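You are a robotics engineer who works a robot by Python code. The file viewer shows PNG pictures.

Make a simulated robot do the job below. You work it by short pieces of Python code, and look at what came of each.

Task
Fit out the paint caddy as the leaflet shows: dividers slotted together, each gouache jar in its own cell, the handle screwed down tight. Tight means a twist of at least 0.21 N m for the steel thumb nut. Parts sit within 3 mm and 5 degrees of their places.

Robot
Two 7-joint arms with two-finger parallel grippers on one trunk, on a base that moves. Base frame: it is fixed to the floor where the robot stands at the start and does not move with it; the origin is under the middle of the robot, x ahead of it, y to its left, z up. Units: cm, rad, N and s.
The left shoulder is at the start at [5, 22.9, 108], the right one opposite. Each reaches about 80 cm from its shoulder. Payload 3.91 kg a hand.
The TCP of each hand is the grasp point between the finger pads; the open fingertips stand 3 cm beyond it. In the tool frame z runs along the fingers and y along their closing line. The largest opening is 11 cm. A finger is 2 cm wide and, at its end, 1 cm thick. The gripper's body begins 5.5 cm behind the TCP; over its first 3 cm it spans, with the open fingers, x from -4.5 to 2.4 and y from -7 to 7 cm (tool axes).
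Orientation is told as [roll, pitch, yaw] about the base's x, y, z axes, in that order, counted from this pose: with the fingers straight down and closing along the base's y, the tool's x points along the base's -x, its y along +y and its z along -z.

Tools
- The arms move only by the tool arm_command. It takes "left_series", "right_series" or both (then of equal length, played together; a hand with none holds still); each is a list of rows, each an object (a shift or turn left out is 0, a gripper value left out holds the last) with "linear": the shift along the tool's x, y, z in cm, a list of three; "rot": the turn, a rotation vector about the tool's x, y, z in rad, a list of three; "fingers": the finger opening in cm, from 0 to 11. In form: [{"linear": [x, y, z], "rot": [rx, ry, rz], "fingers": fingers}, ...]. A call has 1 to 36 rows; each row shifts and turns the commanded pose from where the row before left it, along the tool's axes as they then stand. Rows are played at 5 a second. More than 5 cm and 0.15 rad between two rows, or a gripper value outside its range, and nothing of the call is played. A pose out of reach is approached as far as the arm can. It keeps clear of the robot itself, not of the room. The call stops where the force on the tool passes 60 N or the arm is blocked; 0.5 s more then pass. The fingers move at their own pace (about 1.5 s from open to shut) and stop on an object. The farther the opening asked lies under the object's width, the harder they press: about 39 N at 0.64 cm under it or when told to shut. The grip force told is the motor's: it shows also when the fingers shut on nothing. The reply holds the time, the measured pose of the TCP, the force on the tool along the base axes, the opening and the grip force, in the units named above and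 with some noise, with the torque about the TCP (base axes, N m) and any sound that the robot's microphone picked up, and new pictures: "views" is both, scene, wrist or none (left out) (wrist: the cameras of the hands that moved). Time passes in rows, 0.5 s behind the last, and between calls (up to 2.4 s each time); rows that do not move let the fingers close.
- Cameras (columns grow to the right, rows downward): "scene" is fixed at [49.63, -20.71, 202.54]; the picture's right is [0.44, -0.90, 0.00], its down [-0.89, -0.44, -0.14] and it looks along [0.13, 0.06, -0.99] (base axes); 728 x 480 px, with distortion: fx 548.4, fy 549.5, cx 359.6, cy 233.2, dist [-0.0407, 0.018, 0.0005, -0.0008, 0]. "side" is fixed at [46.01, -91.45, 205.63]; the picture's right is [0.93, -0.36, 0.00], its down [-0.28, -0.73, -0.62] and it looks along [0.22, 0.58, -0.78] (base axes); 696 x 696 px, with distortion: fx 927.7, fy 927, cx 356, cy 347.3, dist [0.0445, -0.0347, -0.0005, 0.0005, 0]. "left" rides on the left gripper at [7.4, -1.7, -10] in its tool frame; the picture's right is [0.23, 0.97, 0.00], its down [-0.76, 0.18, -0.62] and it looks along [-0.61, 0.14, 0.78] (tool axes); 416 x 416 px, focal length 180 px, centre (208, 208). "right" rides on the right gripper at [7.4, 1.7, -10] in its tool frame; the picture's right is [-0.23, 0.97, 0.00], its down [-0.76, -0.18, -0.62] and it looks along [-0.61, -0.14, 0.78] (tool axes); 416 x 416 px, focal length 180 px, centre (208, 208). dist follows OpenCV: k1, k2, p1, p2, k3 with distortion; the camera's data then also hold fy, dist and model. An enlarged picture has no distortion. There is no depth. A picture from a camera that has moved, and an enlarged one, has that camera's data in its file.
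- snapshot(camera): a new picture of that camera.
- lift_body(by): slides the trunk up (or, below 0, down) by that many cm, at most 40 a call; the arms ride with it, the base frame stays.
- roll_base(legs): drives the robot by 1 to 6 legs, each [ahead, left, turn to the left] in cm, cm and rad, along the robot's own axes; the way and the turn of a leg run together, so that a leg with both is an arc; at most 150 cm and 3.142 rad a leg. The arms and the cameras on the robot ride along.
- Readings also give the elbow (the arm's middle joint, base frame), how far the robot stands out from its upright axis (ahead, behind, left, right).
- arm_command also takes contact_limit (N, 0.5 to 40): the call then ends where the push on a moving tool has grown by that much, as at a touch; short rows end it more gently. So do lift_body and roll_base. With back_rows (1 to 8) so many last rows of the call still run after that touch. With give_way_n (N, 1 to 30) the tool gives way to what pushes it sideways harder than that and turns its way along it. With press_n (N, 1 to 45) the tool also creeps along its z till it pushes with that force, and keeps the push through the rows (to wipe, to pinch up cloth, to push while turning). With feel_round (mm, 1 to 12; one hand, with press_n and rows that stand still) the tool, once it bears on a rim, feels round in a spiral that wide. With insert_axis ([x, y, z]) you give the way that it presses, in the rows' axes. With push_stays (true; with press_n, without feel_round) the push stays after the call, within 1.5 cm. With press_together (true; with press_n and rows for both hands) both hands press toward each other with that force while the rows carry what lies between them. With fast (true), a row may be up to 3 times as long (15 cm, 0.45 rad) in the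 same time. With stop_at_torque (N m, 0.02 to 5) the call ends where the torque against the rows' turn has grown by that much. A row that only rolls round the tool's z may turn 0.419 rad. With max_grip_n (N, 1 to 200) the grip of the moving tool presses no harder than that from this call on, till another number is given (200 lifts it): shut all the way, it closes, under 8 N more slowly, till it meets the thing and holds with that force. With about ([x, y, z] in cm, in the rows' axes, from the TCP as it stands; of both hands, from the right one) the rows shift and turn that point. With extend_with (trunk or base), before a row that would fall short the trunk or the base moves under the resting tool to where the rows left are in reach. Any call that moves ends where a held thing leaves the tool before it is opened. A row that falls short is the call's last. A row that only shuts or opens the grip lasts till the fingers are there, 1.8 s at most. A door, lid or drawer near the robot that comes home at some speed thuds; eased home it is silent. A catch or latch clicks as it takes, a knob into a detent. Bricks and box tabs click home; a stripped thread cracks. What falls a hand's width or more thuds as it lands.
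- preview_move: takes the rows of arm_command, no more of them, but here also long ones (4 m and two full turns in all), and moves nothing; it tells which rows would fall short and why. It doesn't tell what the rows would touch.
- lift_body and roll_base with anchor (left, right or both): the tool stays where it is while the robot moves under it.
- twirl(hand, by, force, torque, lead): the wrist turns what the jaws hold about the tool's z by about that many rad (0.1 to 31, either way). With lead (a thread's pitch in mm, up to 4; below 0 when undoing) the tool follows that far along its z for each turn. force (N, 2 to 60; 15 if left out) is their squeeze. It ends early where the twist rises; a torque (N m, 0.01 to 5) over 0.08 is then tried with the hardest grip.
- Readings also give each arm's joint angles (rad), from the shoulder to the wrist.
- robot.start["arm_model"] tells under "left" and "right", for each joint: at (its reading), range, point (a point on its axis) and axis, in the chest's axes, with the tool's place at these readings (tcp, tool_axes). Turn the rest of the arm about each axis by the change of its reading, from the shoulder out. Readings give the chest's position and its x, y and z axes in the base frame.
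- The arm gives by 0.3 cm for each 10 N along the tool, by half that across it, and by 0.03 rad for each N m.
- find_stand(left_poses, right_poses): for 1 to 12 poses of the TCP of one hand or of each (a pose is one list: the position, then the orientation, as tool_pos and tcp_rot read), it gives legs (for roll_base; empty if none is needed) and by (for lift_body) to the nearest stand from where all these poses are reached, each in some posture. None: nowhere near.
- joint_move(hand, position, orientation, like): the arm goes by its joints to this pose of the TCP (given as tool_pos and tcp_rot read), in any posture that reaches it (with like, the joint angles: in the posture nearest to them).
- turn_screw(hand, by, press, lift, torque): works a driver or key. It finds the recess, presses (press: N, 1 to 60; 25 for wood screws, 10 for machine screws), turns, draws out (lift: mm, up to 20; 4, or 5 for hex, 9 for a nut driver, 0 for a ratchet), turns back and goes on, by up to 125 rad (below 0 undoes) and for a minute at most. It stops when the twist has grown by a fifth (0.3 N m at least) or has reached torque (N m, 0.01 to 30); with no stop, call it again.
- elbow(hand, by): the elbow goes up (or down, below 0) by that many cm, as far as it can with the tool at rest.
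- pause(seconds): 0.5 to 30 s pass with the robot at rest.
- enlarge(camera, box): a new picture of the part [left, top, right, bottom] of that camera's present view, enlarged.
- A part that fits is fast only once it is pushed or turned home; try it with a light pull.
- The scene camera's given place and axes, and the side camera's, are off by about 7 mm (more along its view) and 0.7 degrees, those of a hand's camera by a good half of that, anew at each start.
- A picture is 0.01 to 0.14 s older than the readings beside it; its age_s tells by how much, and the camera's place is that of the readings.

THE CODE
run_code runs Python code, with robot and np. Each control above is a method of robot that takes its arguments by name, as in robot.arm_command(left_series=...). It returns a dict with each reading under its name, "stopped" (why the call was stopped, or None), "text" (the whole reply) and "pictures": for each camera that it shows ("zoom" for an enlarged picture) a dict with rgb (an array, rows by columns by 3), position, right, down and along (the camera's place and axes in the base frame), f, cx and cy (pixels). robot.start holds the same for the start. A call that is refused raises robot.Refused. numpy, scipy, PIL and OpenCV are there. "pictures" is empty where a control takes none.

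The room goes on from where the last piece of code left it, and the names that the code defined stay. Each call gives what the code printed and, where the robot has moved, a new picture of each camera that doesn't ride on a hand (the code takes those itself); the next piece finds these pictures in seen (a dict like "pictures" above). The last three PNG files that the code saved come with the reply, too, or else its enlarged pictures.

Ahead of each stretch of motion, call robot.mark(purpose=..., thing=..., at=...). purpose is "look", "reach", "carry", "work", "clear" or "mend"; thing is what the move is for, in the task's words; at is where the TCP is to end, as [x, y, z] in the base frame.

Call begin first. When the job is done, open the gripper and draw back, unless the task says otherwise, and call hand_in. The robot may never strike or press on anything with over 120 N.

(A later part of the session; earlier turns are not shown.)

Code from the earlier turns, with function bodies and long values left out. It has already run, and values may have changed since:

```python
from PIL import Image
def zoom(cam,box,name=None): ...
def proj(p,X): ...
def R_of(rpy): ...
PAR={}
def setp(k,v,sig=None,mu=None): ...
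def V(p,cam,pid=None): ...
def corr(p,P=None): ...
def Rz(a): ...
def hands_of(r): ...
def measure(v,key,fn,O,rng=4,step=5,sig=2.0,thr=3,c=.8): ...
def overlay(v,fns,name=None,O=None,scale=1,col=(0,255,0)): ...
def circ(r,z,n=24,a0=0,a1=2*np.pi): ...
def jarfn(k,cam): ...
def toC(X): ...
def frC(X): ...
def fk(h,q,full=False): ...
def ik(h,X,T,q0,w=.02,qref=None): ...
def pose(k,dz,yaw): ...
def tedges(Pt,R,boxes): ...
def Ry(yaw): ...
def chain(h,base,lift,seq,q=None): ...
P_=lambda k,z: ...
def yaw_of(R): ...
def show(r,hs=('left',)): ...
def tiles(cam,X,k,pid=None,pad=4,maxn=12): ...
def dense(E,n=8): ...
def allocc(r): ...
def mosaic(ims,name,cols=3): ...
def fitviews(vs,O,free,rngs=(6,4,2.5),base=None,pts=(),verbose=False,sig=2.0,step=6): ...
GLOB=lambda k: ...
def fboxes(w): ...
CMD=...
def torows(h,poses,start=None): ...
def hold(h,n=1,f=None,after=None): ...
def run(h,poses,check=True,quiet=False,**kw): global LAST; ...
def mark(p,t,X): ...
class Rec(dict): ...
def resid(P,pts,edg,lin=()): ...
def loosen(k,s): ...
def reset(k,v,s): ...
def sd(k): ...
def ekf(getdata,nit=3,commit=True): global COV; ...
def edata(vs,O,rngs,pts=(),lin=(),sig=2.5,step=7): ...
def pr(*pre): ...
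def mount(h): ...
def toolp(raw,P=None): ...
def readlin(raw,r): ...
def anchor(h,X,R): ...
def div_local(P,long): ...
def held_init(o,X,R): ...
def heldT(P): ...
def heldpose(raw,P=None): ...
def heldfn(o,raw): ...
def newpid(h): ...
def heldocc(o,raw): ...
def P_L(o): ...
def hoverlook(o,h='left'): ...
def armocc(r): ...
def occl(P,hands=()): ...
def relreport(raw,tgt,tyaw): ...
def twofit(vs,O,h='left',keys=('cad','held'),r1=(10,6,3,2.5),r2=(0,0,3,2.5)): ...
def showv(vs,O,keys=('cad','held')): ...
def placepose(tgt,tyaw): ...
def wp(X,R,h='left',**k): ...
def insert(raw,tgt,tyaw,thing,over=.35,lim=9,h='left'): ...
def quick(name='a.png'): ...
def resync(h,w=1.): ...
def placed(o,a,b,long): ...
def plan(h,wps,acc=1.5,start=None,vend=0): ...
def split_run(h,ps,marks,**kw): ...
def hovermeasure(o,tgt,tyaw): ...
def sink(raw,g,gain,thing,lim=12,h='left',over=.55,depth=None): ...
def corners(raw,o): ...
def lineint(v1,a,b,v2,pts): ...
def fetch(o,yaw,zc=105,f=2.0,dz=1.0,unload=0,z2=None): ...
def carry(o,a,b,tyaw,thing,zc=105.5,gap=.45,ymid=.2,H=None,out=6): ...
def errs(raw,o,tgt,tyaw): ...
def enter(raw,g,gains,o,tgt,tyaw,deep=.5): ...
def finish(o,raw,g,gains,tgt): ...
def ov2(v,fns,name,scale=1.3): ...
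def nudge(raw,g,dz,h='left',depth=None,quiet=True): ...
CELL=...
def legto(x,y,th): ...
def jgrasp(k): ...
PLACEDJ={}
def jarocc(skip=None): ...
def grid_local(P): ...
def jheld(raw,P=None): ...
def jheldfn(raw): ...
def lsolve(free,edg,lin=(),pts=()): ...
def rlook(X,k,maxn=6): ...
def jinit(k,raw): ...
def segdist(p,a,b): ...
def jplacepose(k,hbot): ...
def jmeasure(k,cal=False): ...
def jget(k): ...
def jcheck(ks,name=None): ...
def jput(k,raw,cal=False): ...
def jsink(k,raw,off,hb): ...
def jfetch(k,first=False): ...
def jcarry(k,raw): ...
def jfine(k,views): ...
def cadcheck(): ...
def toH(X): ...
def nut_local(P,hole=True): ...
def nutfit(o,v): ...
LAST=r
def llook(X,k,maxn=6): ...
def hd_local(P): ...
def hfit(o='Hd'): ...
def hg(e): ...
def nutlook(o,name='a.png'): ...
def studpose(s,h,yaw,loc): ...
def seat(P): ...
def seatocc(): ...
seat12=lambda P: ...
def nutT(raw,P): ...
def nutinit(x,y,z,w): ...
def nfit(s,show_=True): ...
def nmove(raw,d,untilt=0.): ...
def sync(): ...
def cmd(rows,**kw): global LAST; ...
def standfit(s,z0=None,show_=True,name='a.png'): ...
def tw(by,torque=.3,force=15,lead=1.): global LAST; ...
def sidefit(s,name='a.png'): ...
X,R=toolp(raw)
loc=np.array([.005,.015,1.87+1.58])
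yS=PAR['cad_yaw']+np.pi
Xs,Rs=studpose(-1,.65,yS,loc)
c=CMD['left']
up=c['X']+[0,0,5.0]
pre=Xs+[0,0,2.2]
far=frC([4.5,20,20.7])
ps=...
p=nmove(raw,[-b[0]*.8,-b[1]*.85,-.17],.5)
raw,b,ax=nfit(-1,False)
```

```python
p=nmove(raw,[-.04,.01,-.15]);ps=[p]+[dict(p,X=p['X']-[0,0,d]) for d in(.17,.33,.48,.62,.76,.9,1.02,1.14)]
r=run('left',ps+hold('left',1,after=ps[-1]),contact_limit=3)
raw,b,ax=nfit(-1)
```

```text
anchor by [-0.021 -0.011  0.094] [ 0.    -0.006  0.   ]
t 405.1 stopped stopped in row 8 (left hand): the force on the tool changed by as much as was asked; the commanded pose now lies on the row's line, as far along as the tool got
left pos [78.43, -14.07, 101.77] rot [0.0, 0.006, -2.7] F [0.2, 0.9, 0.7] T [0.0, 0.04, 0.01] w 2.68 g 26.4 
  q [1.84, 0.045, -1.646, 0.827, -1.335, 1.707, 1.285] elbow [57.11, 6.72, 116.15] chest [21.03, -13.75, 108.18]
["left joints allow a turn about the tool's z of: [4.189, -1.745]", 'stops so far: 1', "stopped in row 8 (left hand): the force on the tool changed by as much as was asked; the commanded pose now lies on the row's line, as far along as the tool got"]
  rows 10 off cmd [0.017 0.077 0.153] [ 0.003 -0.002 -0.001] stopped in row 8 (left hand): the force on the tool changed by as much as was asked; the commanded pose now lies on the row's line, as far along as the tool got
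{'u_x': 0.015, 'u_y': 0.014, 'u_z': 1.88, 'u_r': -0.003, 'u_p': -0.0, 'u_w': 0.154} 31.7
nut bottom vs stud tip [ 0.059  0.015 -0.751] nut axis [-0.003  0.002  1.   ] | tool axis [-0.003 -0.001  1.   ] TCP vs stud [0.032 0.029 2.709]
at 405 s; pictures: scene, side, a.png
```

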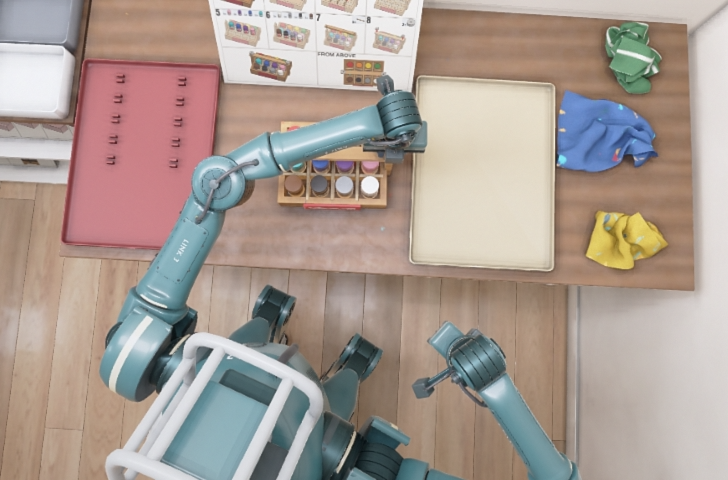

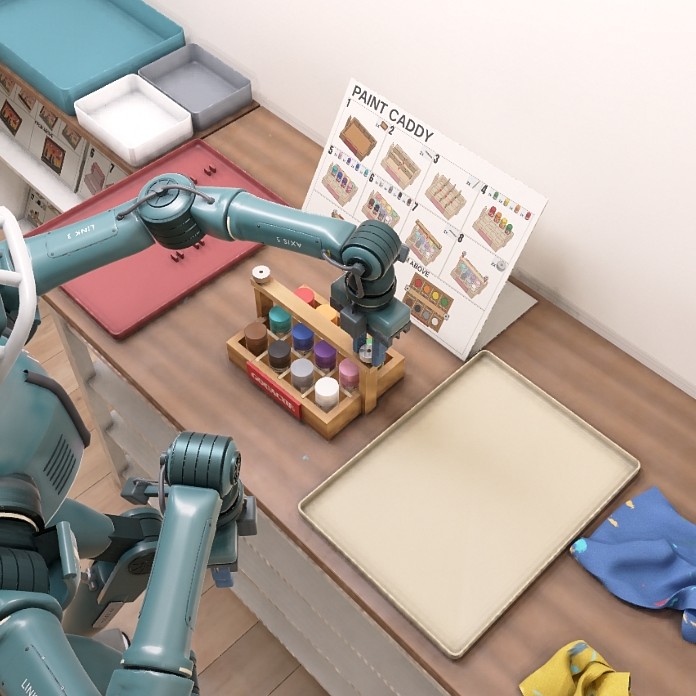

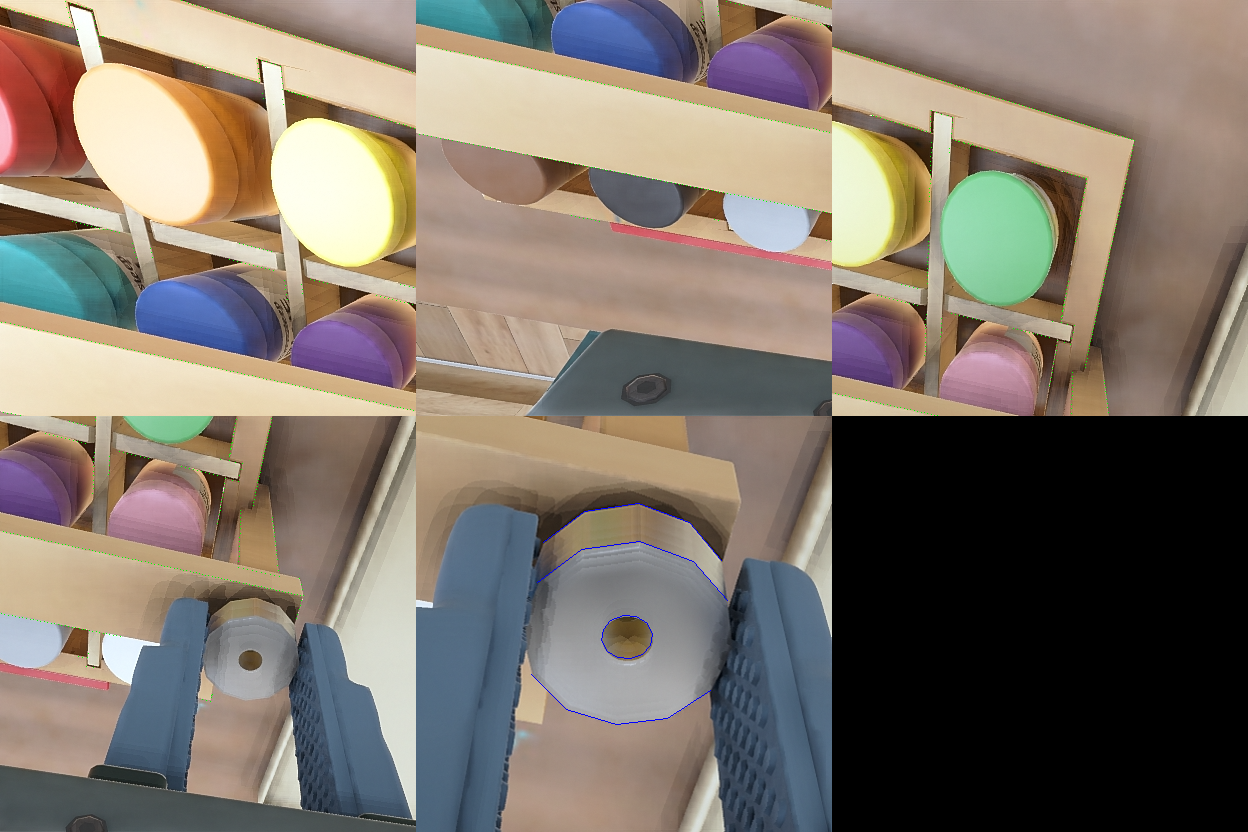

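```python
mark('work','second thumb nut',toolp(raw)[0]-[0,0,.45])
rows=[dict(rot=[0,0,a]) for a in [.1,.2]+[.3]*10+[.2,.1]]
r=cmd(rows,press_n=4,stop_at_torque=.15)
raw,b,ax=nfit(-1)
```

```text
t 408.4 stopped None
left pos [78.33, -14.02, 101.56] rot [0.001, -0.009, -0.016] F [1.0, 0.8, 3.4] T [0.02, 0.04, 0.04] w 2.68 g 26.1 
  q [1.784, 0.049, -1.515, 0.836, -1.463, 1.758, -2.302] elbow [57.29, 6.58, 114.8] chest [21.0, -13.74, 108.19]
["left joints allow a turn about the tool's z of: [0.698, -5.236]", 'stops so far: 1']
{'u_x': 0.011, 'u_y': 0.012, 'u_z': 1.852, 'u_r': 0.001, 'u_p': 0.019, 'u_w': 0.136} 25.0
nut bottom vs stud tip [-0.072  0.01  -0.74 ] nut axis [ 0.01  -0.004  1.   ] | tool axis [-0.008  0.003  1.   ] TCP vs stud [-0.066 -0.006  2.692]
at 408 s; pictures: scene, side, a.png
```

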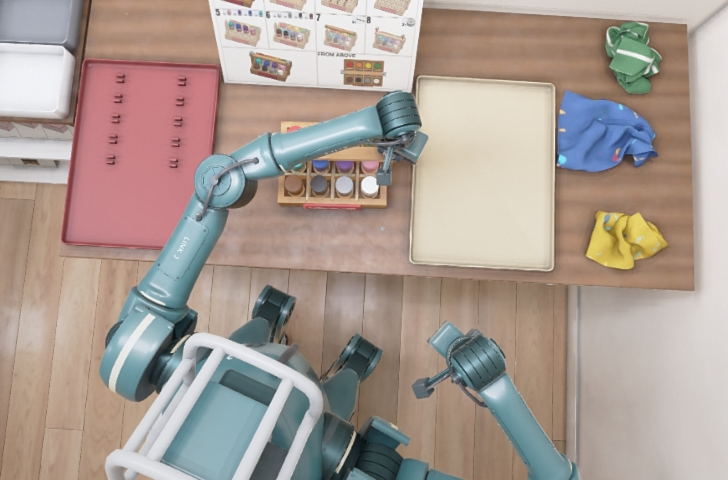

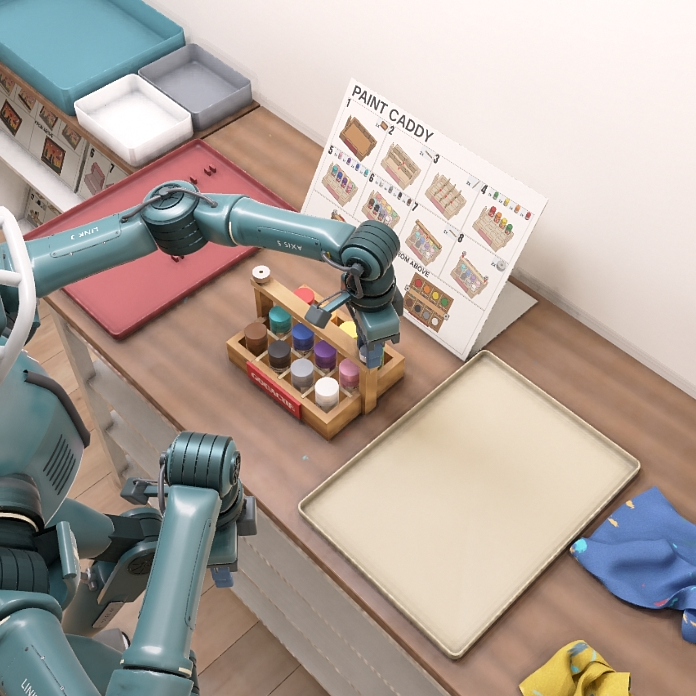

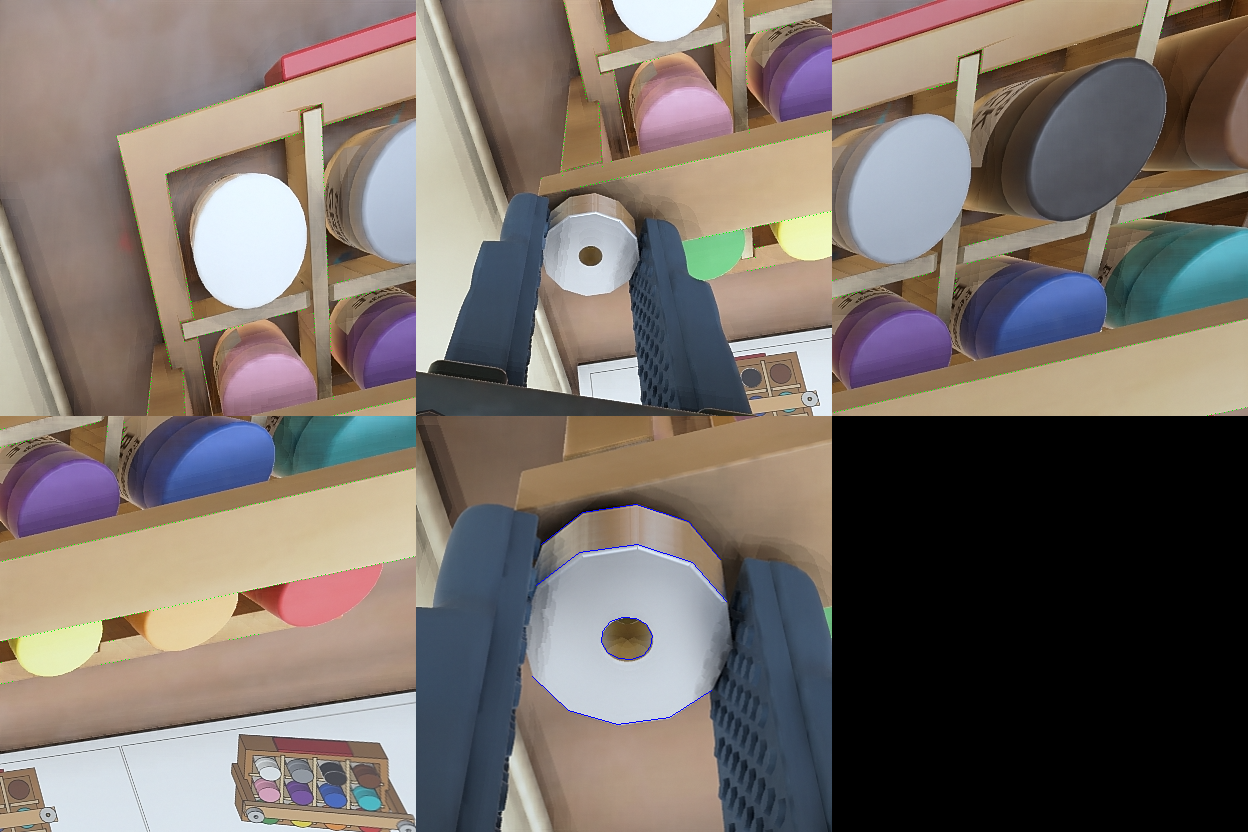

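```python
Rt=toolp(raw)[1];d0=Rt.T@(Rz(PAR['cad_yaw'])@np.array([.02,0,.1]))
rows=[dict(fingers=3.6),dict(linear=[float(x) for x in d0],rot=[0,0,-.145])]+[dict(rot=[0,0,-a]) for a in [.3]+[.41]*6+[.25,.1]]
r=cmd(rows,max_grip_n=200)
raw,t,gap=standfit(-1,-.8,name='b.png')
if np.hypot(t[0],t[1])<.15 and t[2]-.6-PAR['v_z']>.2:
    r=tw(31)
    raw,t,gap=standfit(-1,-1.12)
```

```text
t 411.2 stopped None
left pos [78.44, -14.1, 101.53] rot [-0.003, -0.001, -3.045] F [0.0, 0.9, 0.1] T [0.02, -0.01, 0.02] w 3.57 g 0.0 
  q [1.813, 0.04, -1.593, 0.813, -1.386, 1.733, 0.937] elbow [57.23, 6.6, 115.48] chest [21.03, -13.75, 108.18]
["left joints allow a turn about the tool's z of: [3.84, -2.094]", 'stops so far: 1']
{'v_z': -0.796, 'v_w': 0.371, 'v_x': 0.03, 'v_y': 0.033} -42.4 gap to handle 0.449 | grip point vs stud [0.108 0.014 0.157] fingertips over nut bottom 0.35
t 470.4 stopped None
left pos [78.4, -14.19, 101.33] rot [0.002, -0.001, -0.274] F [0.5, 0.0, -0.7] T [0.01, 0.01, 0.02] w 4.23 g 0.0 
  q [1.756, 0.049, -1.464, 0.836, -1.51, 1.777, -2.559] elbow [58.0, 6.66, 114.19] chest [21.03, -13.75, 108.18]
['stops so far: 1', 'fingers rolled: 19.199', 'strokes: 7']
['stops so far: 1', 'fingers rolled: 19.199', 'strokes: 7']
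{'v_z': -1.082, 'v_w': 0.539, 'v_x': -0.024, 'v_y': -0.021} -36.3 gap to handle 0.164 | grip point vs stud [-0.048 -0.022 -0.097] fingertips over nut bottom 0.38
at 470 s; pictures: scene, side, b.png, a.png
```

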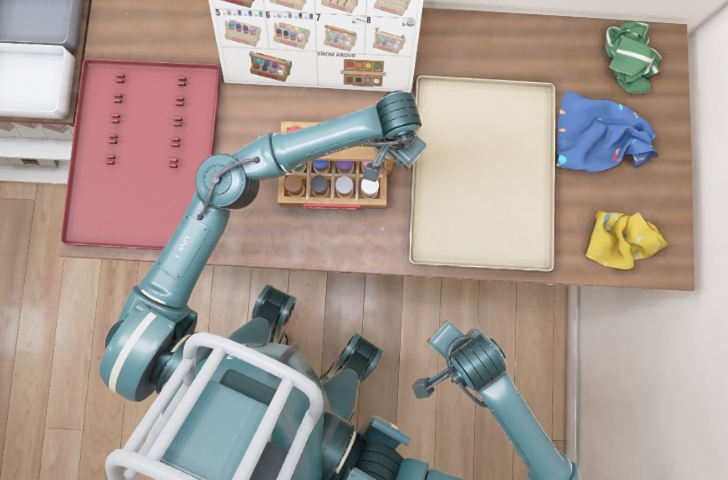

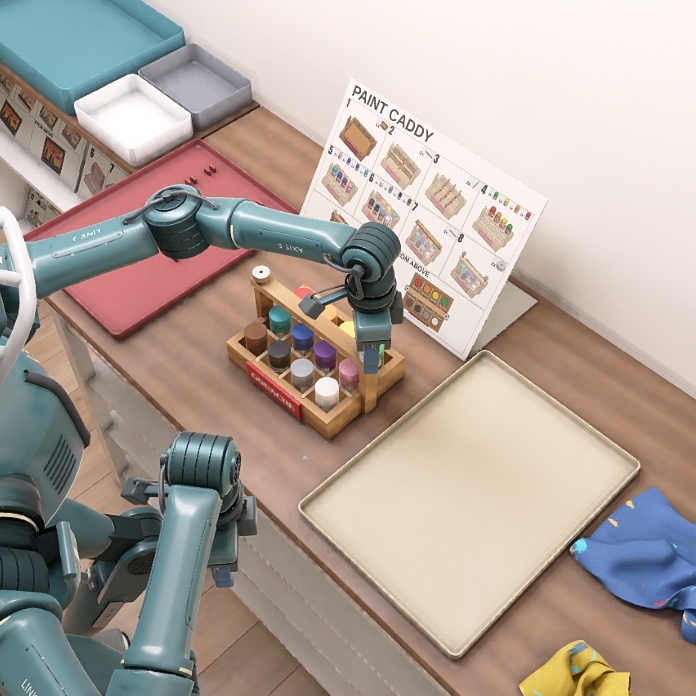

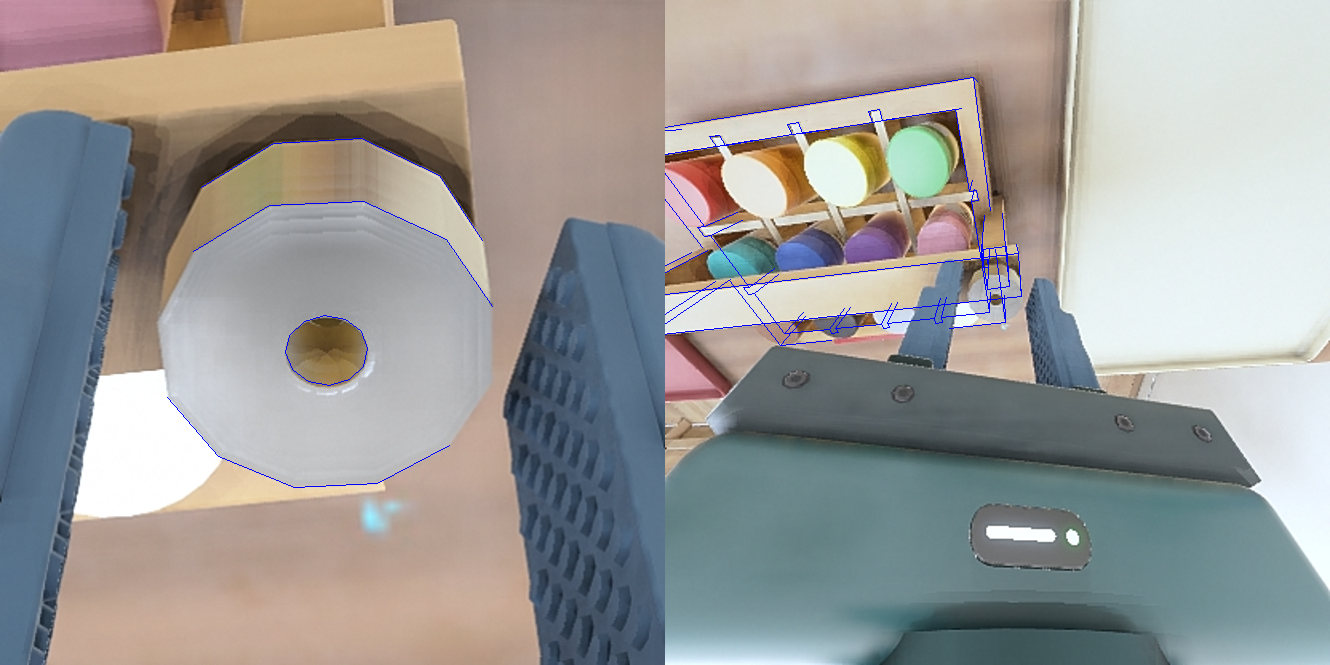

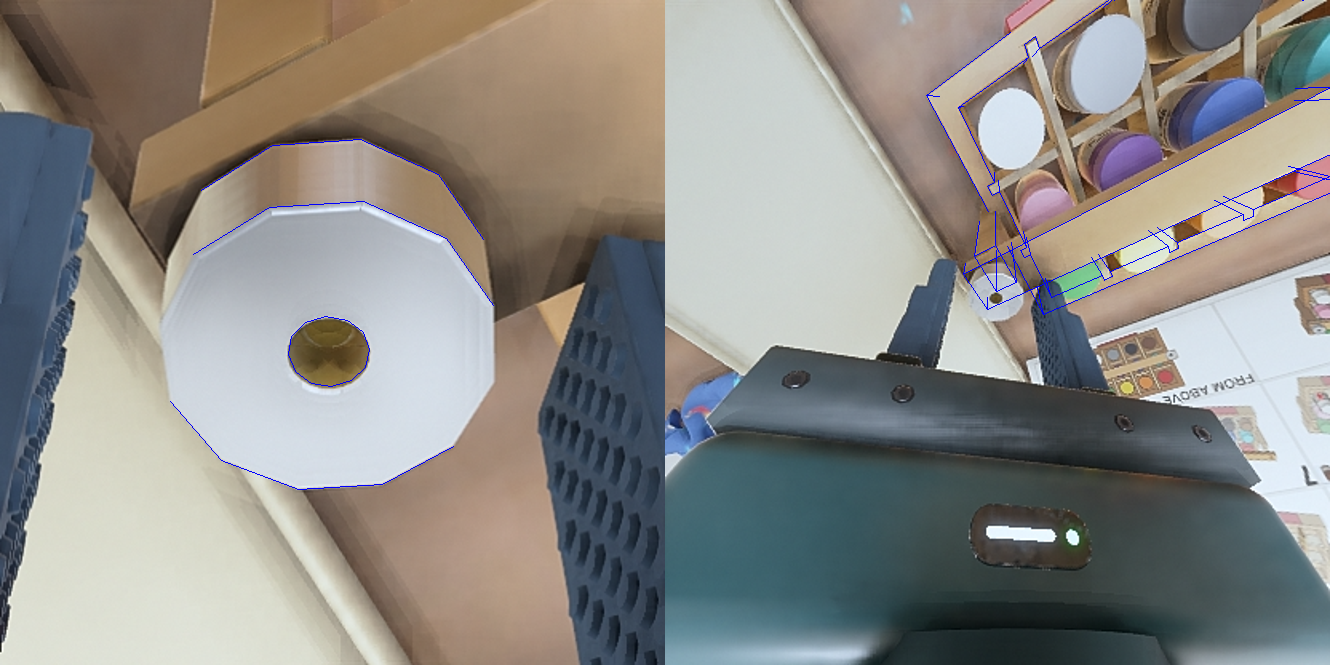

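```python
r=tw(16)
raw,t,gap=standfit(-1,-1.13)
```

```text
t 494.9 stopped the twist at the wrist rose to the torque asked for
left pos [78.43, -14.19, 101.29] rot [0.0, 0.002, -0.2] F [0.0, 0.6, 1.1] T [-0.02, 0.02, -0.06] w 4.22 g 0.1 
  q [1.754, 0.045, -1.464, 0.829, -1.51, 1.778, -2.489] elbow [57.51, 6.7, 114.05] chest [21.03, -13.75, 108.18]
['stops so far: 1', 'fingers rolled: 2.775', 'strokes: 3', 'stopped: the twist at the wrist rose to the torque asked for']
['stops so far: 1', 'fingers rolled: 2.775', 'strokes: 3', 'stopped: the twist at the wrist rose to the torque asked for']
{'v_z': -1.12, 'v_w': -0.071, 'v_x': -0.022, 'v_y': -0.017} -37.7 gap to handle 0.125 | grip point vs stud [-0.025 -0.033 -0.129] fingertips over nut bottom 0.39
at 495 s; pictures: scene, side, a.png
```

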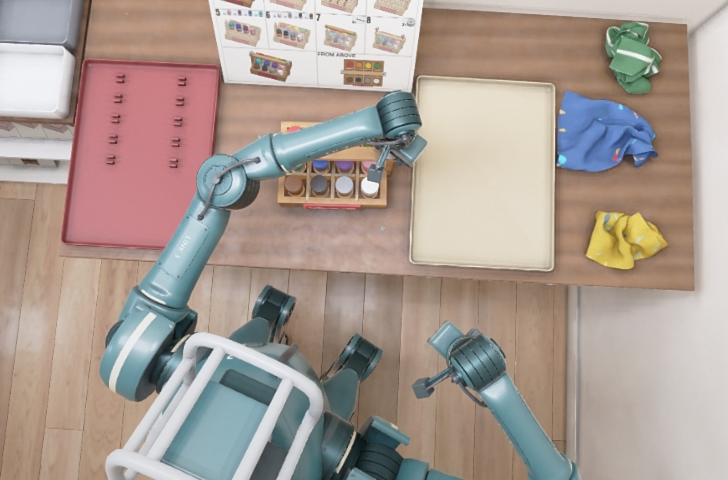

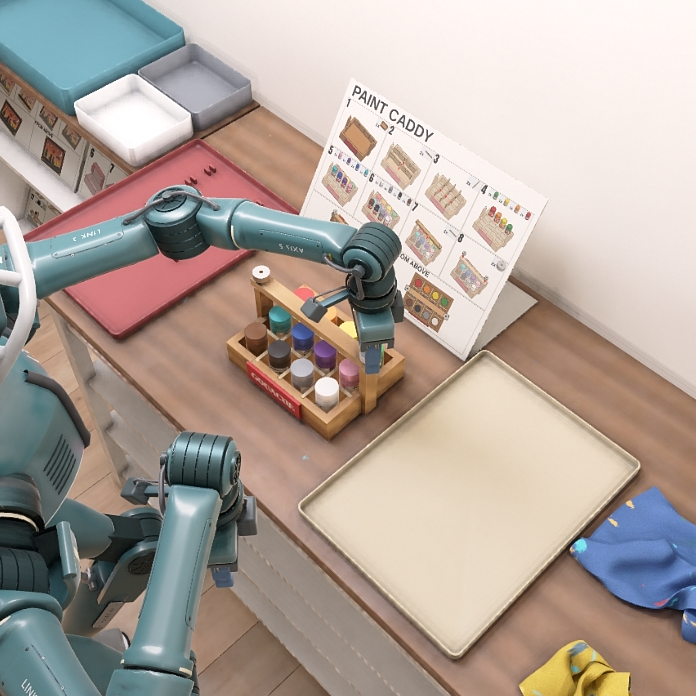

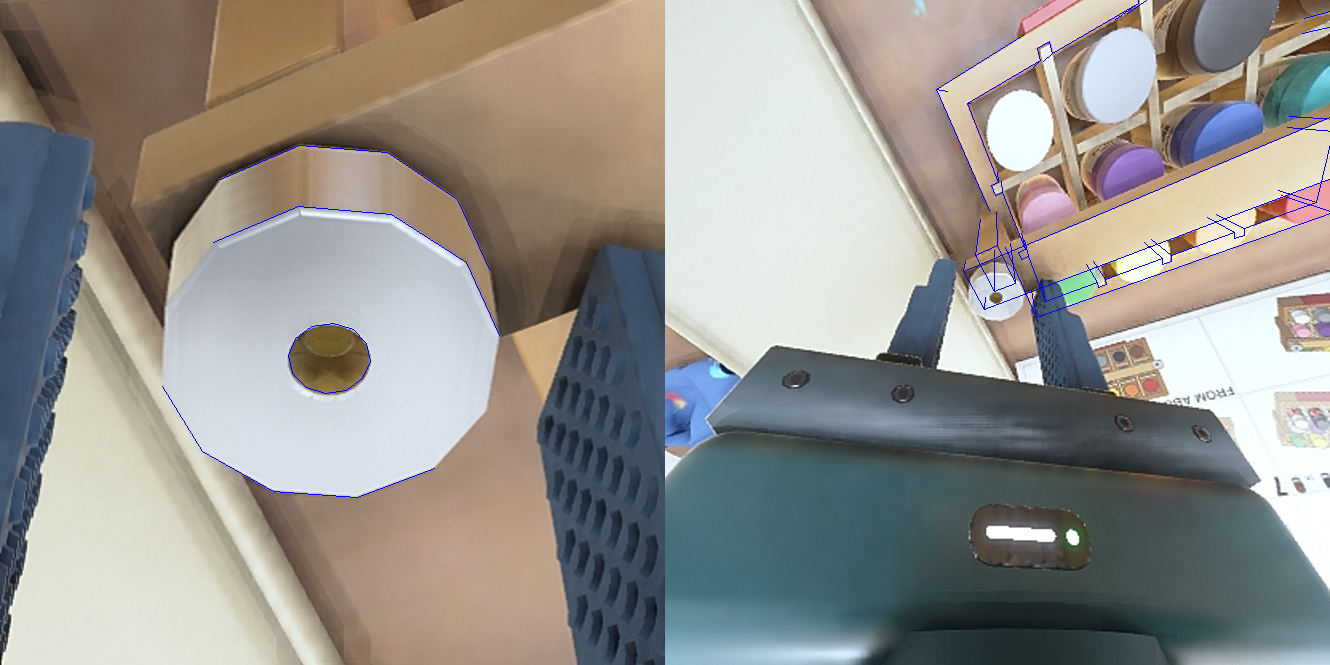

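```python
m,Rm=mount('left')
def seen_at(X,R,Pt):
    o=X+R@m;d=(R@Rm).T@(Pt-o);return (208+180*d[:2]/d[2]).round(),round(np.degrees(np.arctan2(o[2]-Pt[2],np.hypot(*(o-Pt)[:2]))))
for a_,b_,h_,yw,tl in[(-22,-4,20,-.2,(0,0)),(-22,4,20,-.2,(0,0)),(-20,6,20,.2,(0,0)),(-22,6,21,0,(0,-.35)),(-20,4,21,.2,(0,-.5)),(-22,8,20,.1,(0,-.5))]:
    X=frC([a_,b_,h_]);R=R_of([tl[0],tl[1],yw]);print((a_,b_,h_,yw,tl),X,R[:,2],[seen_at(X,R,frC([0,s*PAR['hole'],13.])) for s in(1,-1)])
```

```text
(-22, -4, 20, -0.2, (0, 0)) [ 55.257 -16.582 105.009] [ 0.  0. -1.] [(array([363., 250.]), 28), (array([218., 283.]), 29)]
(-22, 4, 20, -0.2, (0, 0)) [ 51.865  -9.337 105.009] [ 0.  0. -1.] [(array([306., 263.]), 30), (array([179., 291.]), 26)]
(-20, 6, 20, 0.2, (0, 0)) [ 52.828  -6.678 105.009] [ 0.  0. -1.] [(array([242., 273.]), 31), (array([105., 273.]), 27)]
(-22, 6, 21, 0, (0, -0.35)) [ 51.016  -7.526 106.009] [ 0.343  0.    -0.939] [(array([267., 231.]), 25), (array([154., 234.]), 21)]
(-20, 4, 21, 0.2, (0, -0.5)) [ 53.676  -8.489 106.009] [ 0.47   0.095 -0.878] [(array([257., 214.]), 22), (array([137., 203.]), 20)]
(-22, 8, 20, 0.1, (0, -0.5)) [ 50.168  -5.715 105.009] [ 0.477  0.048 -0.878] [(array([246., 221.]), 20), (array([135., 215.]), 17)]
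at 495 s; pictures: none, as the robot has not moved
```

```python
CMD['left']['f']=4.22;CMD['left']['yaw']=-.2
anchor('left',*toolp(raw));c=CMD['left']
up=c['X']+[0,0,4.0];end=frC([-22,-5,20.])
ps=plan('left',[dict(X=up,r=1.6,v=2.2,f=6.0),dict(X=end,tilt=(0,0),yaw=-.2)])
print(np.array([list(toC(p['X']))+[p['yaw'],p['f']] for p in ps]))
mark('clear','paint caddy',end)
r=run('left',ps+hold('left',1,after=ps[-1]))
raw,lin,_=llook(None,0);uv=proj(corr(raw),frC([0,PAR['hole'],13.3]));print(uv)
l,t_=int(np.clip(uv[0]-22,0,372)),int(np.clip(uv[1]-22,0,372))
z=zoom('left',[l,t_,l+44,t_+44])
mosaic([ov2(raw,[],None,1.7),Image.fromarray(z['rgb']).resize((707,707),Image.BICUBIC)],'a.png')
```

```text
anchor by [-0.006 -0.046 -0.36 ] [-0.003  0.003  2.499]
[[ -0.022 -11.654  17.152  -0.2     6.   ]
 [ -0.07  -11.64   19.164  -0.2     6.   ]
 [ -2.493 -10.906  20.22   -0.2     6.   ]
 [ -6.399  -9.723  20.176  -0.2     6.   ]
 [-10.371  -8.521  20.131  -0.2     6.   ]
 [-14.305  -7.33   20.087  -0.2     6.   ]
 [-17.57   -6.341  20.05   -0.2     6.   ]
 [-19.941  -5.623  20.023  -0.2     6.   ]
 [-21.417  -5.176  20.007  -0.2     6.   ]
 [-22.     -5.     20.     -0.2     6.   ]]
t 497.1 stopped None
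left pos [55.73, -17.45, 105.17] rot [0.0, 0.0, -0.2] F [-0.7, -0.4, 0.4] T [0.0, 0.0, 0.04] w 6.02 g 0.0 
  q [1.934, 0.22, -1.438, 1.756, -1.18, 1.703, -1.702] elbow [55.91, 12.16, 119.11] chest [20.94, -13.72, 108.22]
["left joints allow a turn about the tool's z of: [1.396, -5.585]", 'stops so far: 1']
  rows 11 off cmd [0.049 0.038 0.161] [0. 0. 0.] None
[371.013 245.223]
at 497 s; pictures: scene, side, a.png
```

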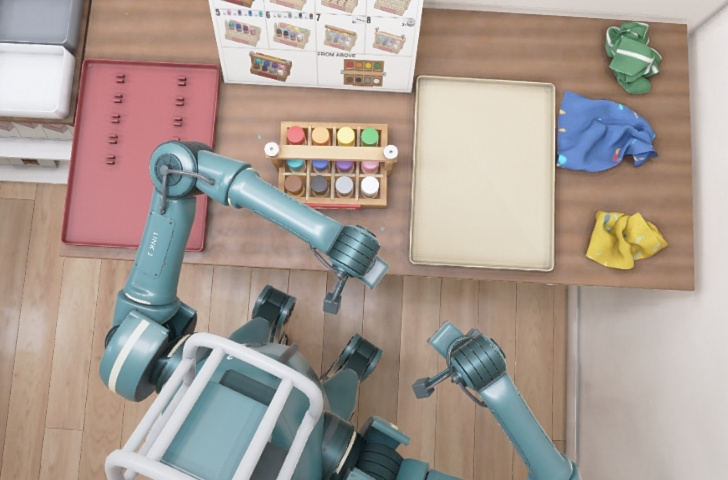

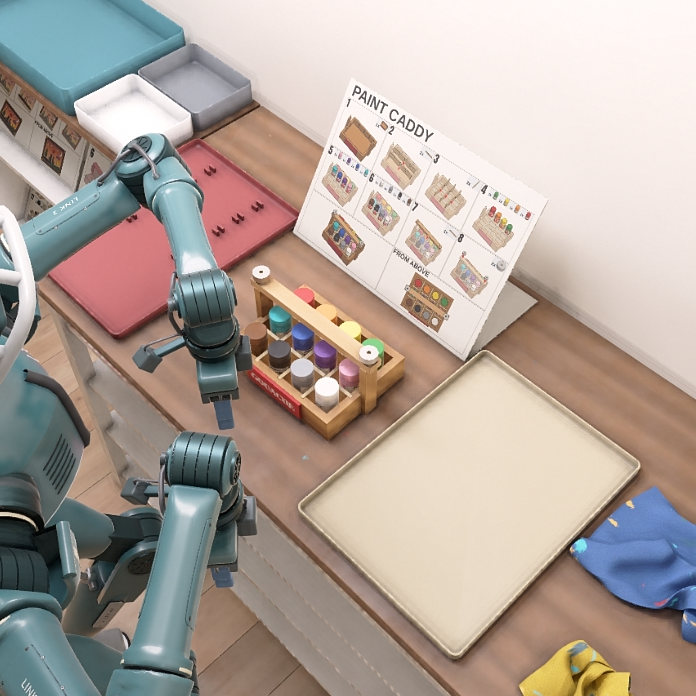

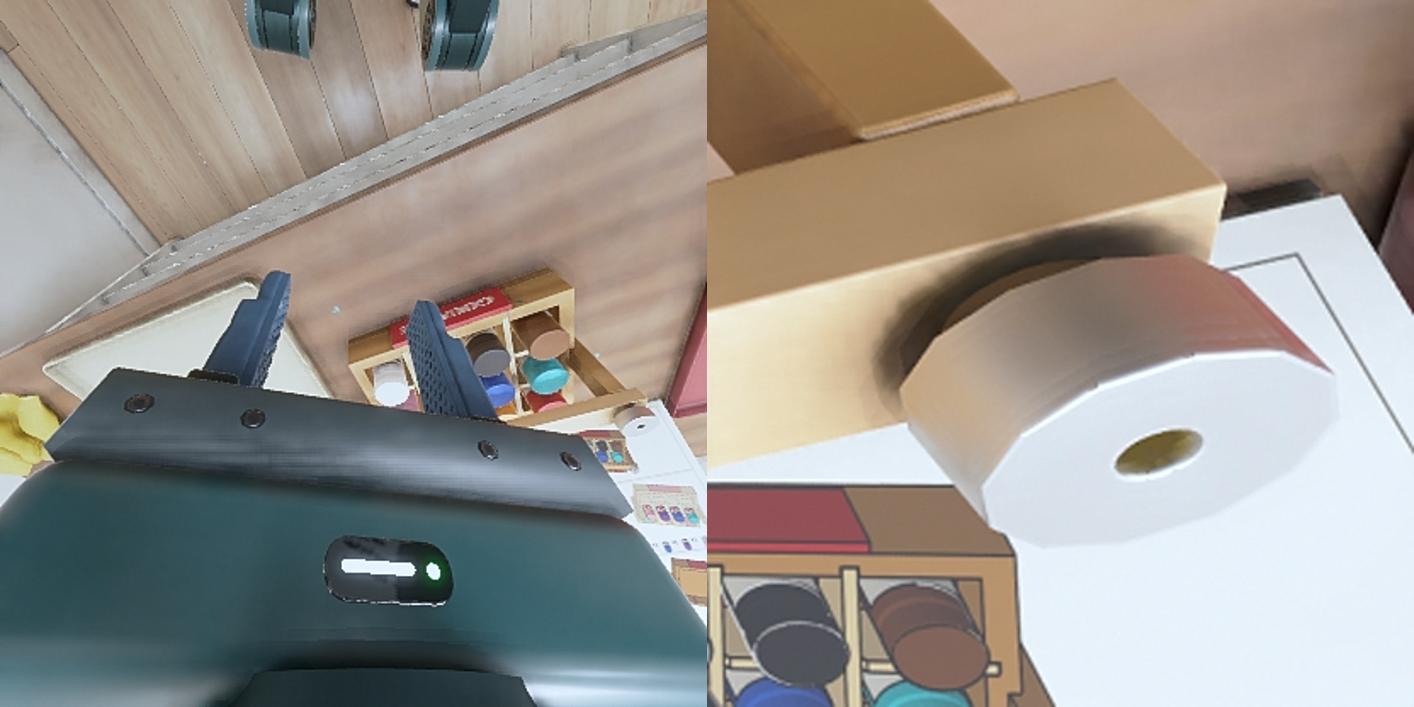

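```python
PAR['v_w']=-.071;sidefit(-1,'n_r.png');PAR['v_w']=.098;sidefit(1,'n_l.png')
try: print(cadcheck())
except Exception as ex: print('cadcheck',ex)
a_=zoom('scene',[255,108,410,210]);b_=zoom('side',[220,255,415,450]);c_=zoom('scene',[325,48,401,98])
mosaic([Image.fromarray(z['rgb']) for z in(a_,c_,b_)],'fin.png',2)
```

```text
{'w_z': -1.136, 'w_w': -0.076, 'w_x': -0.017, 'w_y': -0.014} 24.634792666300367 top over handle 1.689538773223557
{'w_z': -1.119, 'w_w': 0.098, 'w_x': 0.008, 'w_y': -0.015} 20.967241926413774 top over handle 1.7066436585621894
caddy moved [-0.0063  0.0159 -0.0013]
None
at 497 s; pictures: n_r.png, n_l.png, fin.png
```

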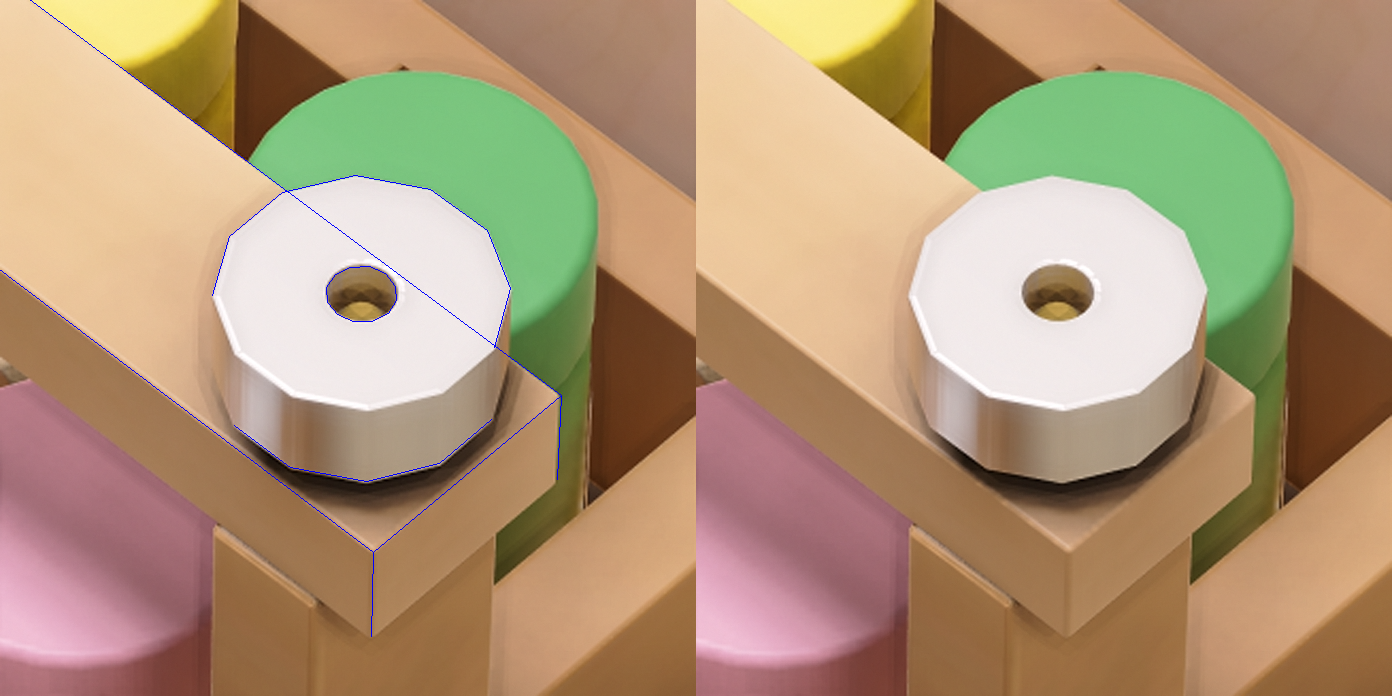

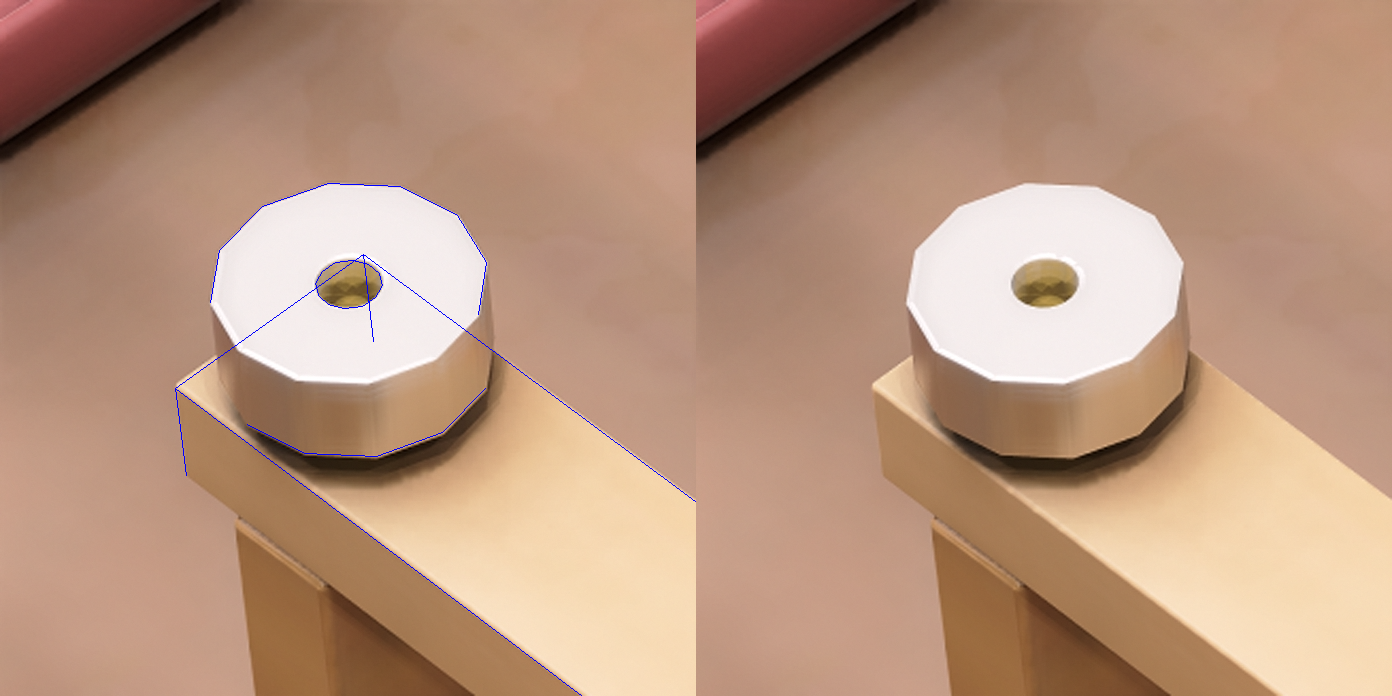

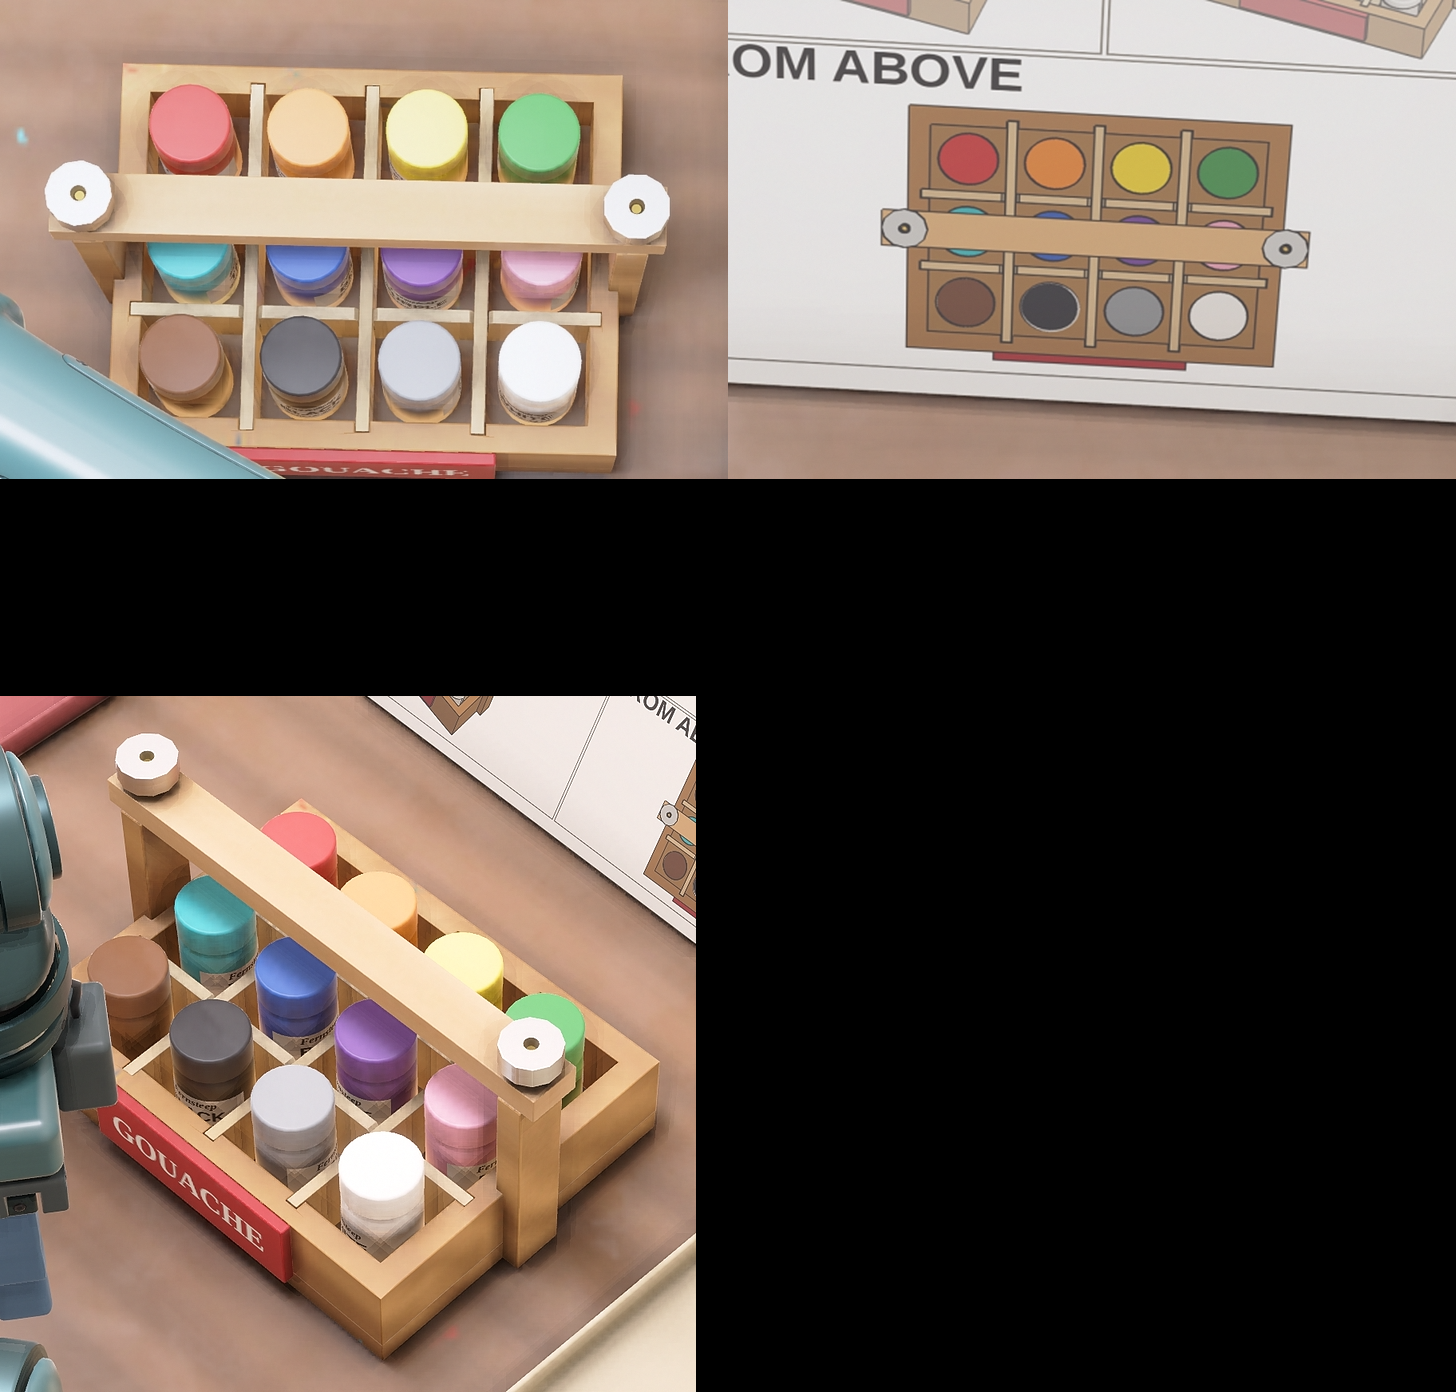

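```python
print({k:tuple(np.round(v,2)) for k,v in CELL.items()})
outer=[k for k in PLACEDJ if abs(CELL[k][0])>1];midj=[k for k in PLACEDJ if abs(CELL[k][0])<=1]
im1=jcheck(outer)
# middle row: lids' far edges in the side picture, where the handle does not hide them
v=V(zoom('side',[255,295,371,411]),'side');O=allocc(LAST)+seatocc();ed=[];out={}
def fn(P):
    c=frC([P['q_a'],P['q_b'],PAR['hf']]);a=np.arctan2(c[1]-v['position'][1],c[0]-v['position'][0]);return circ(P['jr'],P['jh'],16,a-1.7,a+1.7)+c
for k in midj+['black','grey']:
    setp('q_a',CELL[k][0],.5);setp('q_b',CELL[k][1],.5)
    for rng in(9,5,3):
        e=measure(v,'q',fn,O,rng=rng,thr=2.5,c=rng/3)
        if e: lsolve(lambda kk:kk.startswith('q_'),[e])
    out[k]=(float(round(PAR['q_a']-CELL[k][0],2)),float(round(PAR['q_b']-CELL[k][1],2)),len(e['i']) if e else 0);ed.append(fn(PAR))
print(out);mosaic([im1,ov2(v,ed,None,1)],'a.png')
```

```text
{'red': (np.float64(5.21), np.float64(7.81)), 'orange': (np.float64(5.21), np.float64(2.6)), 'yellow': (np.float64(5.21), np.float64(-2.6)), 'green': (np.float64(5.21), np.float64(-7.81)), 'teal': (np.float64(0.0), np.float64(7.81)), 'blue': (np.float64(0.0), np.float64(2.6)), 'purple': (np.float64(0.0), np.float64(-2.6)), 'pink': (np.float64(0.0), np.float64(-7.81)), 'brown': (np.float64(-5.21), np.float64(7.81)), 'black': (np.float64(-5.21), np.float64(2.6)), 'grey': (np.float64(-5.21), np.float64(-2.6)), 'white': (np.float64(-5.21), np.float64(-7.81))}
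{'green': (0.07, 0.18, 16.0), 'yellow': (0.12, -0.0, 16.0), 'orange': (0.04, 0.09, 16.0), 'red': (0.11, 0.14, 16.0), 'white': (0.11, -0.06, 16.0), 'grey': (-0.01, 0.05, 16.0), 'black': (0.08, 0.09, 16.0), 'brown': (0.03, 0.26, 16.0)}
{'pink': (0.14, -0.01, 14), 'purple': (-0.06, 0.13, 16), 'blue': (0.01, 0.04, 16), 'teal': (0.04, 0.1, 16), 'black': (0.1, 0.1, 32), 'grey': (0.03, 0.1, 32)}
at 497 s; pictures: a.png
```

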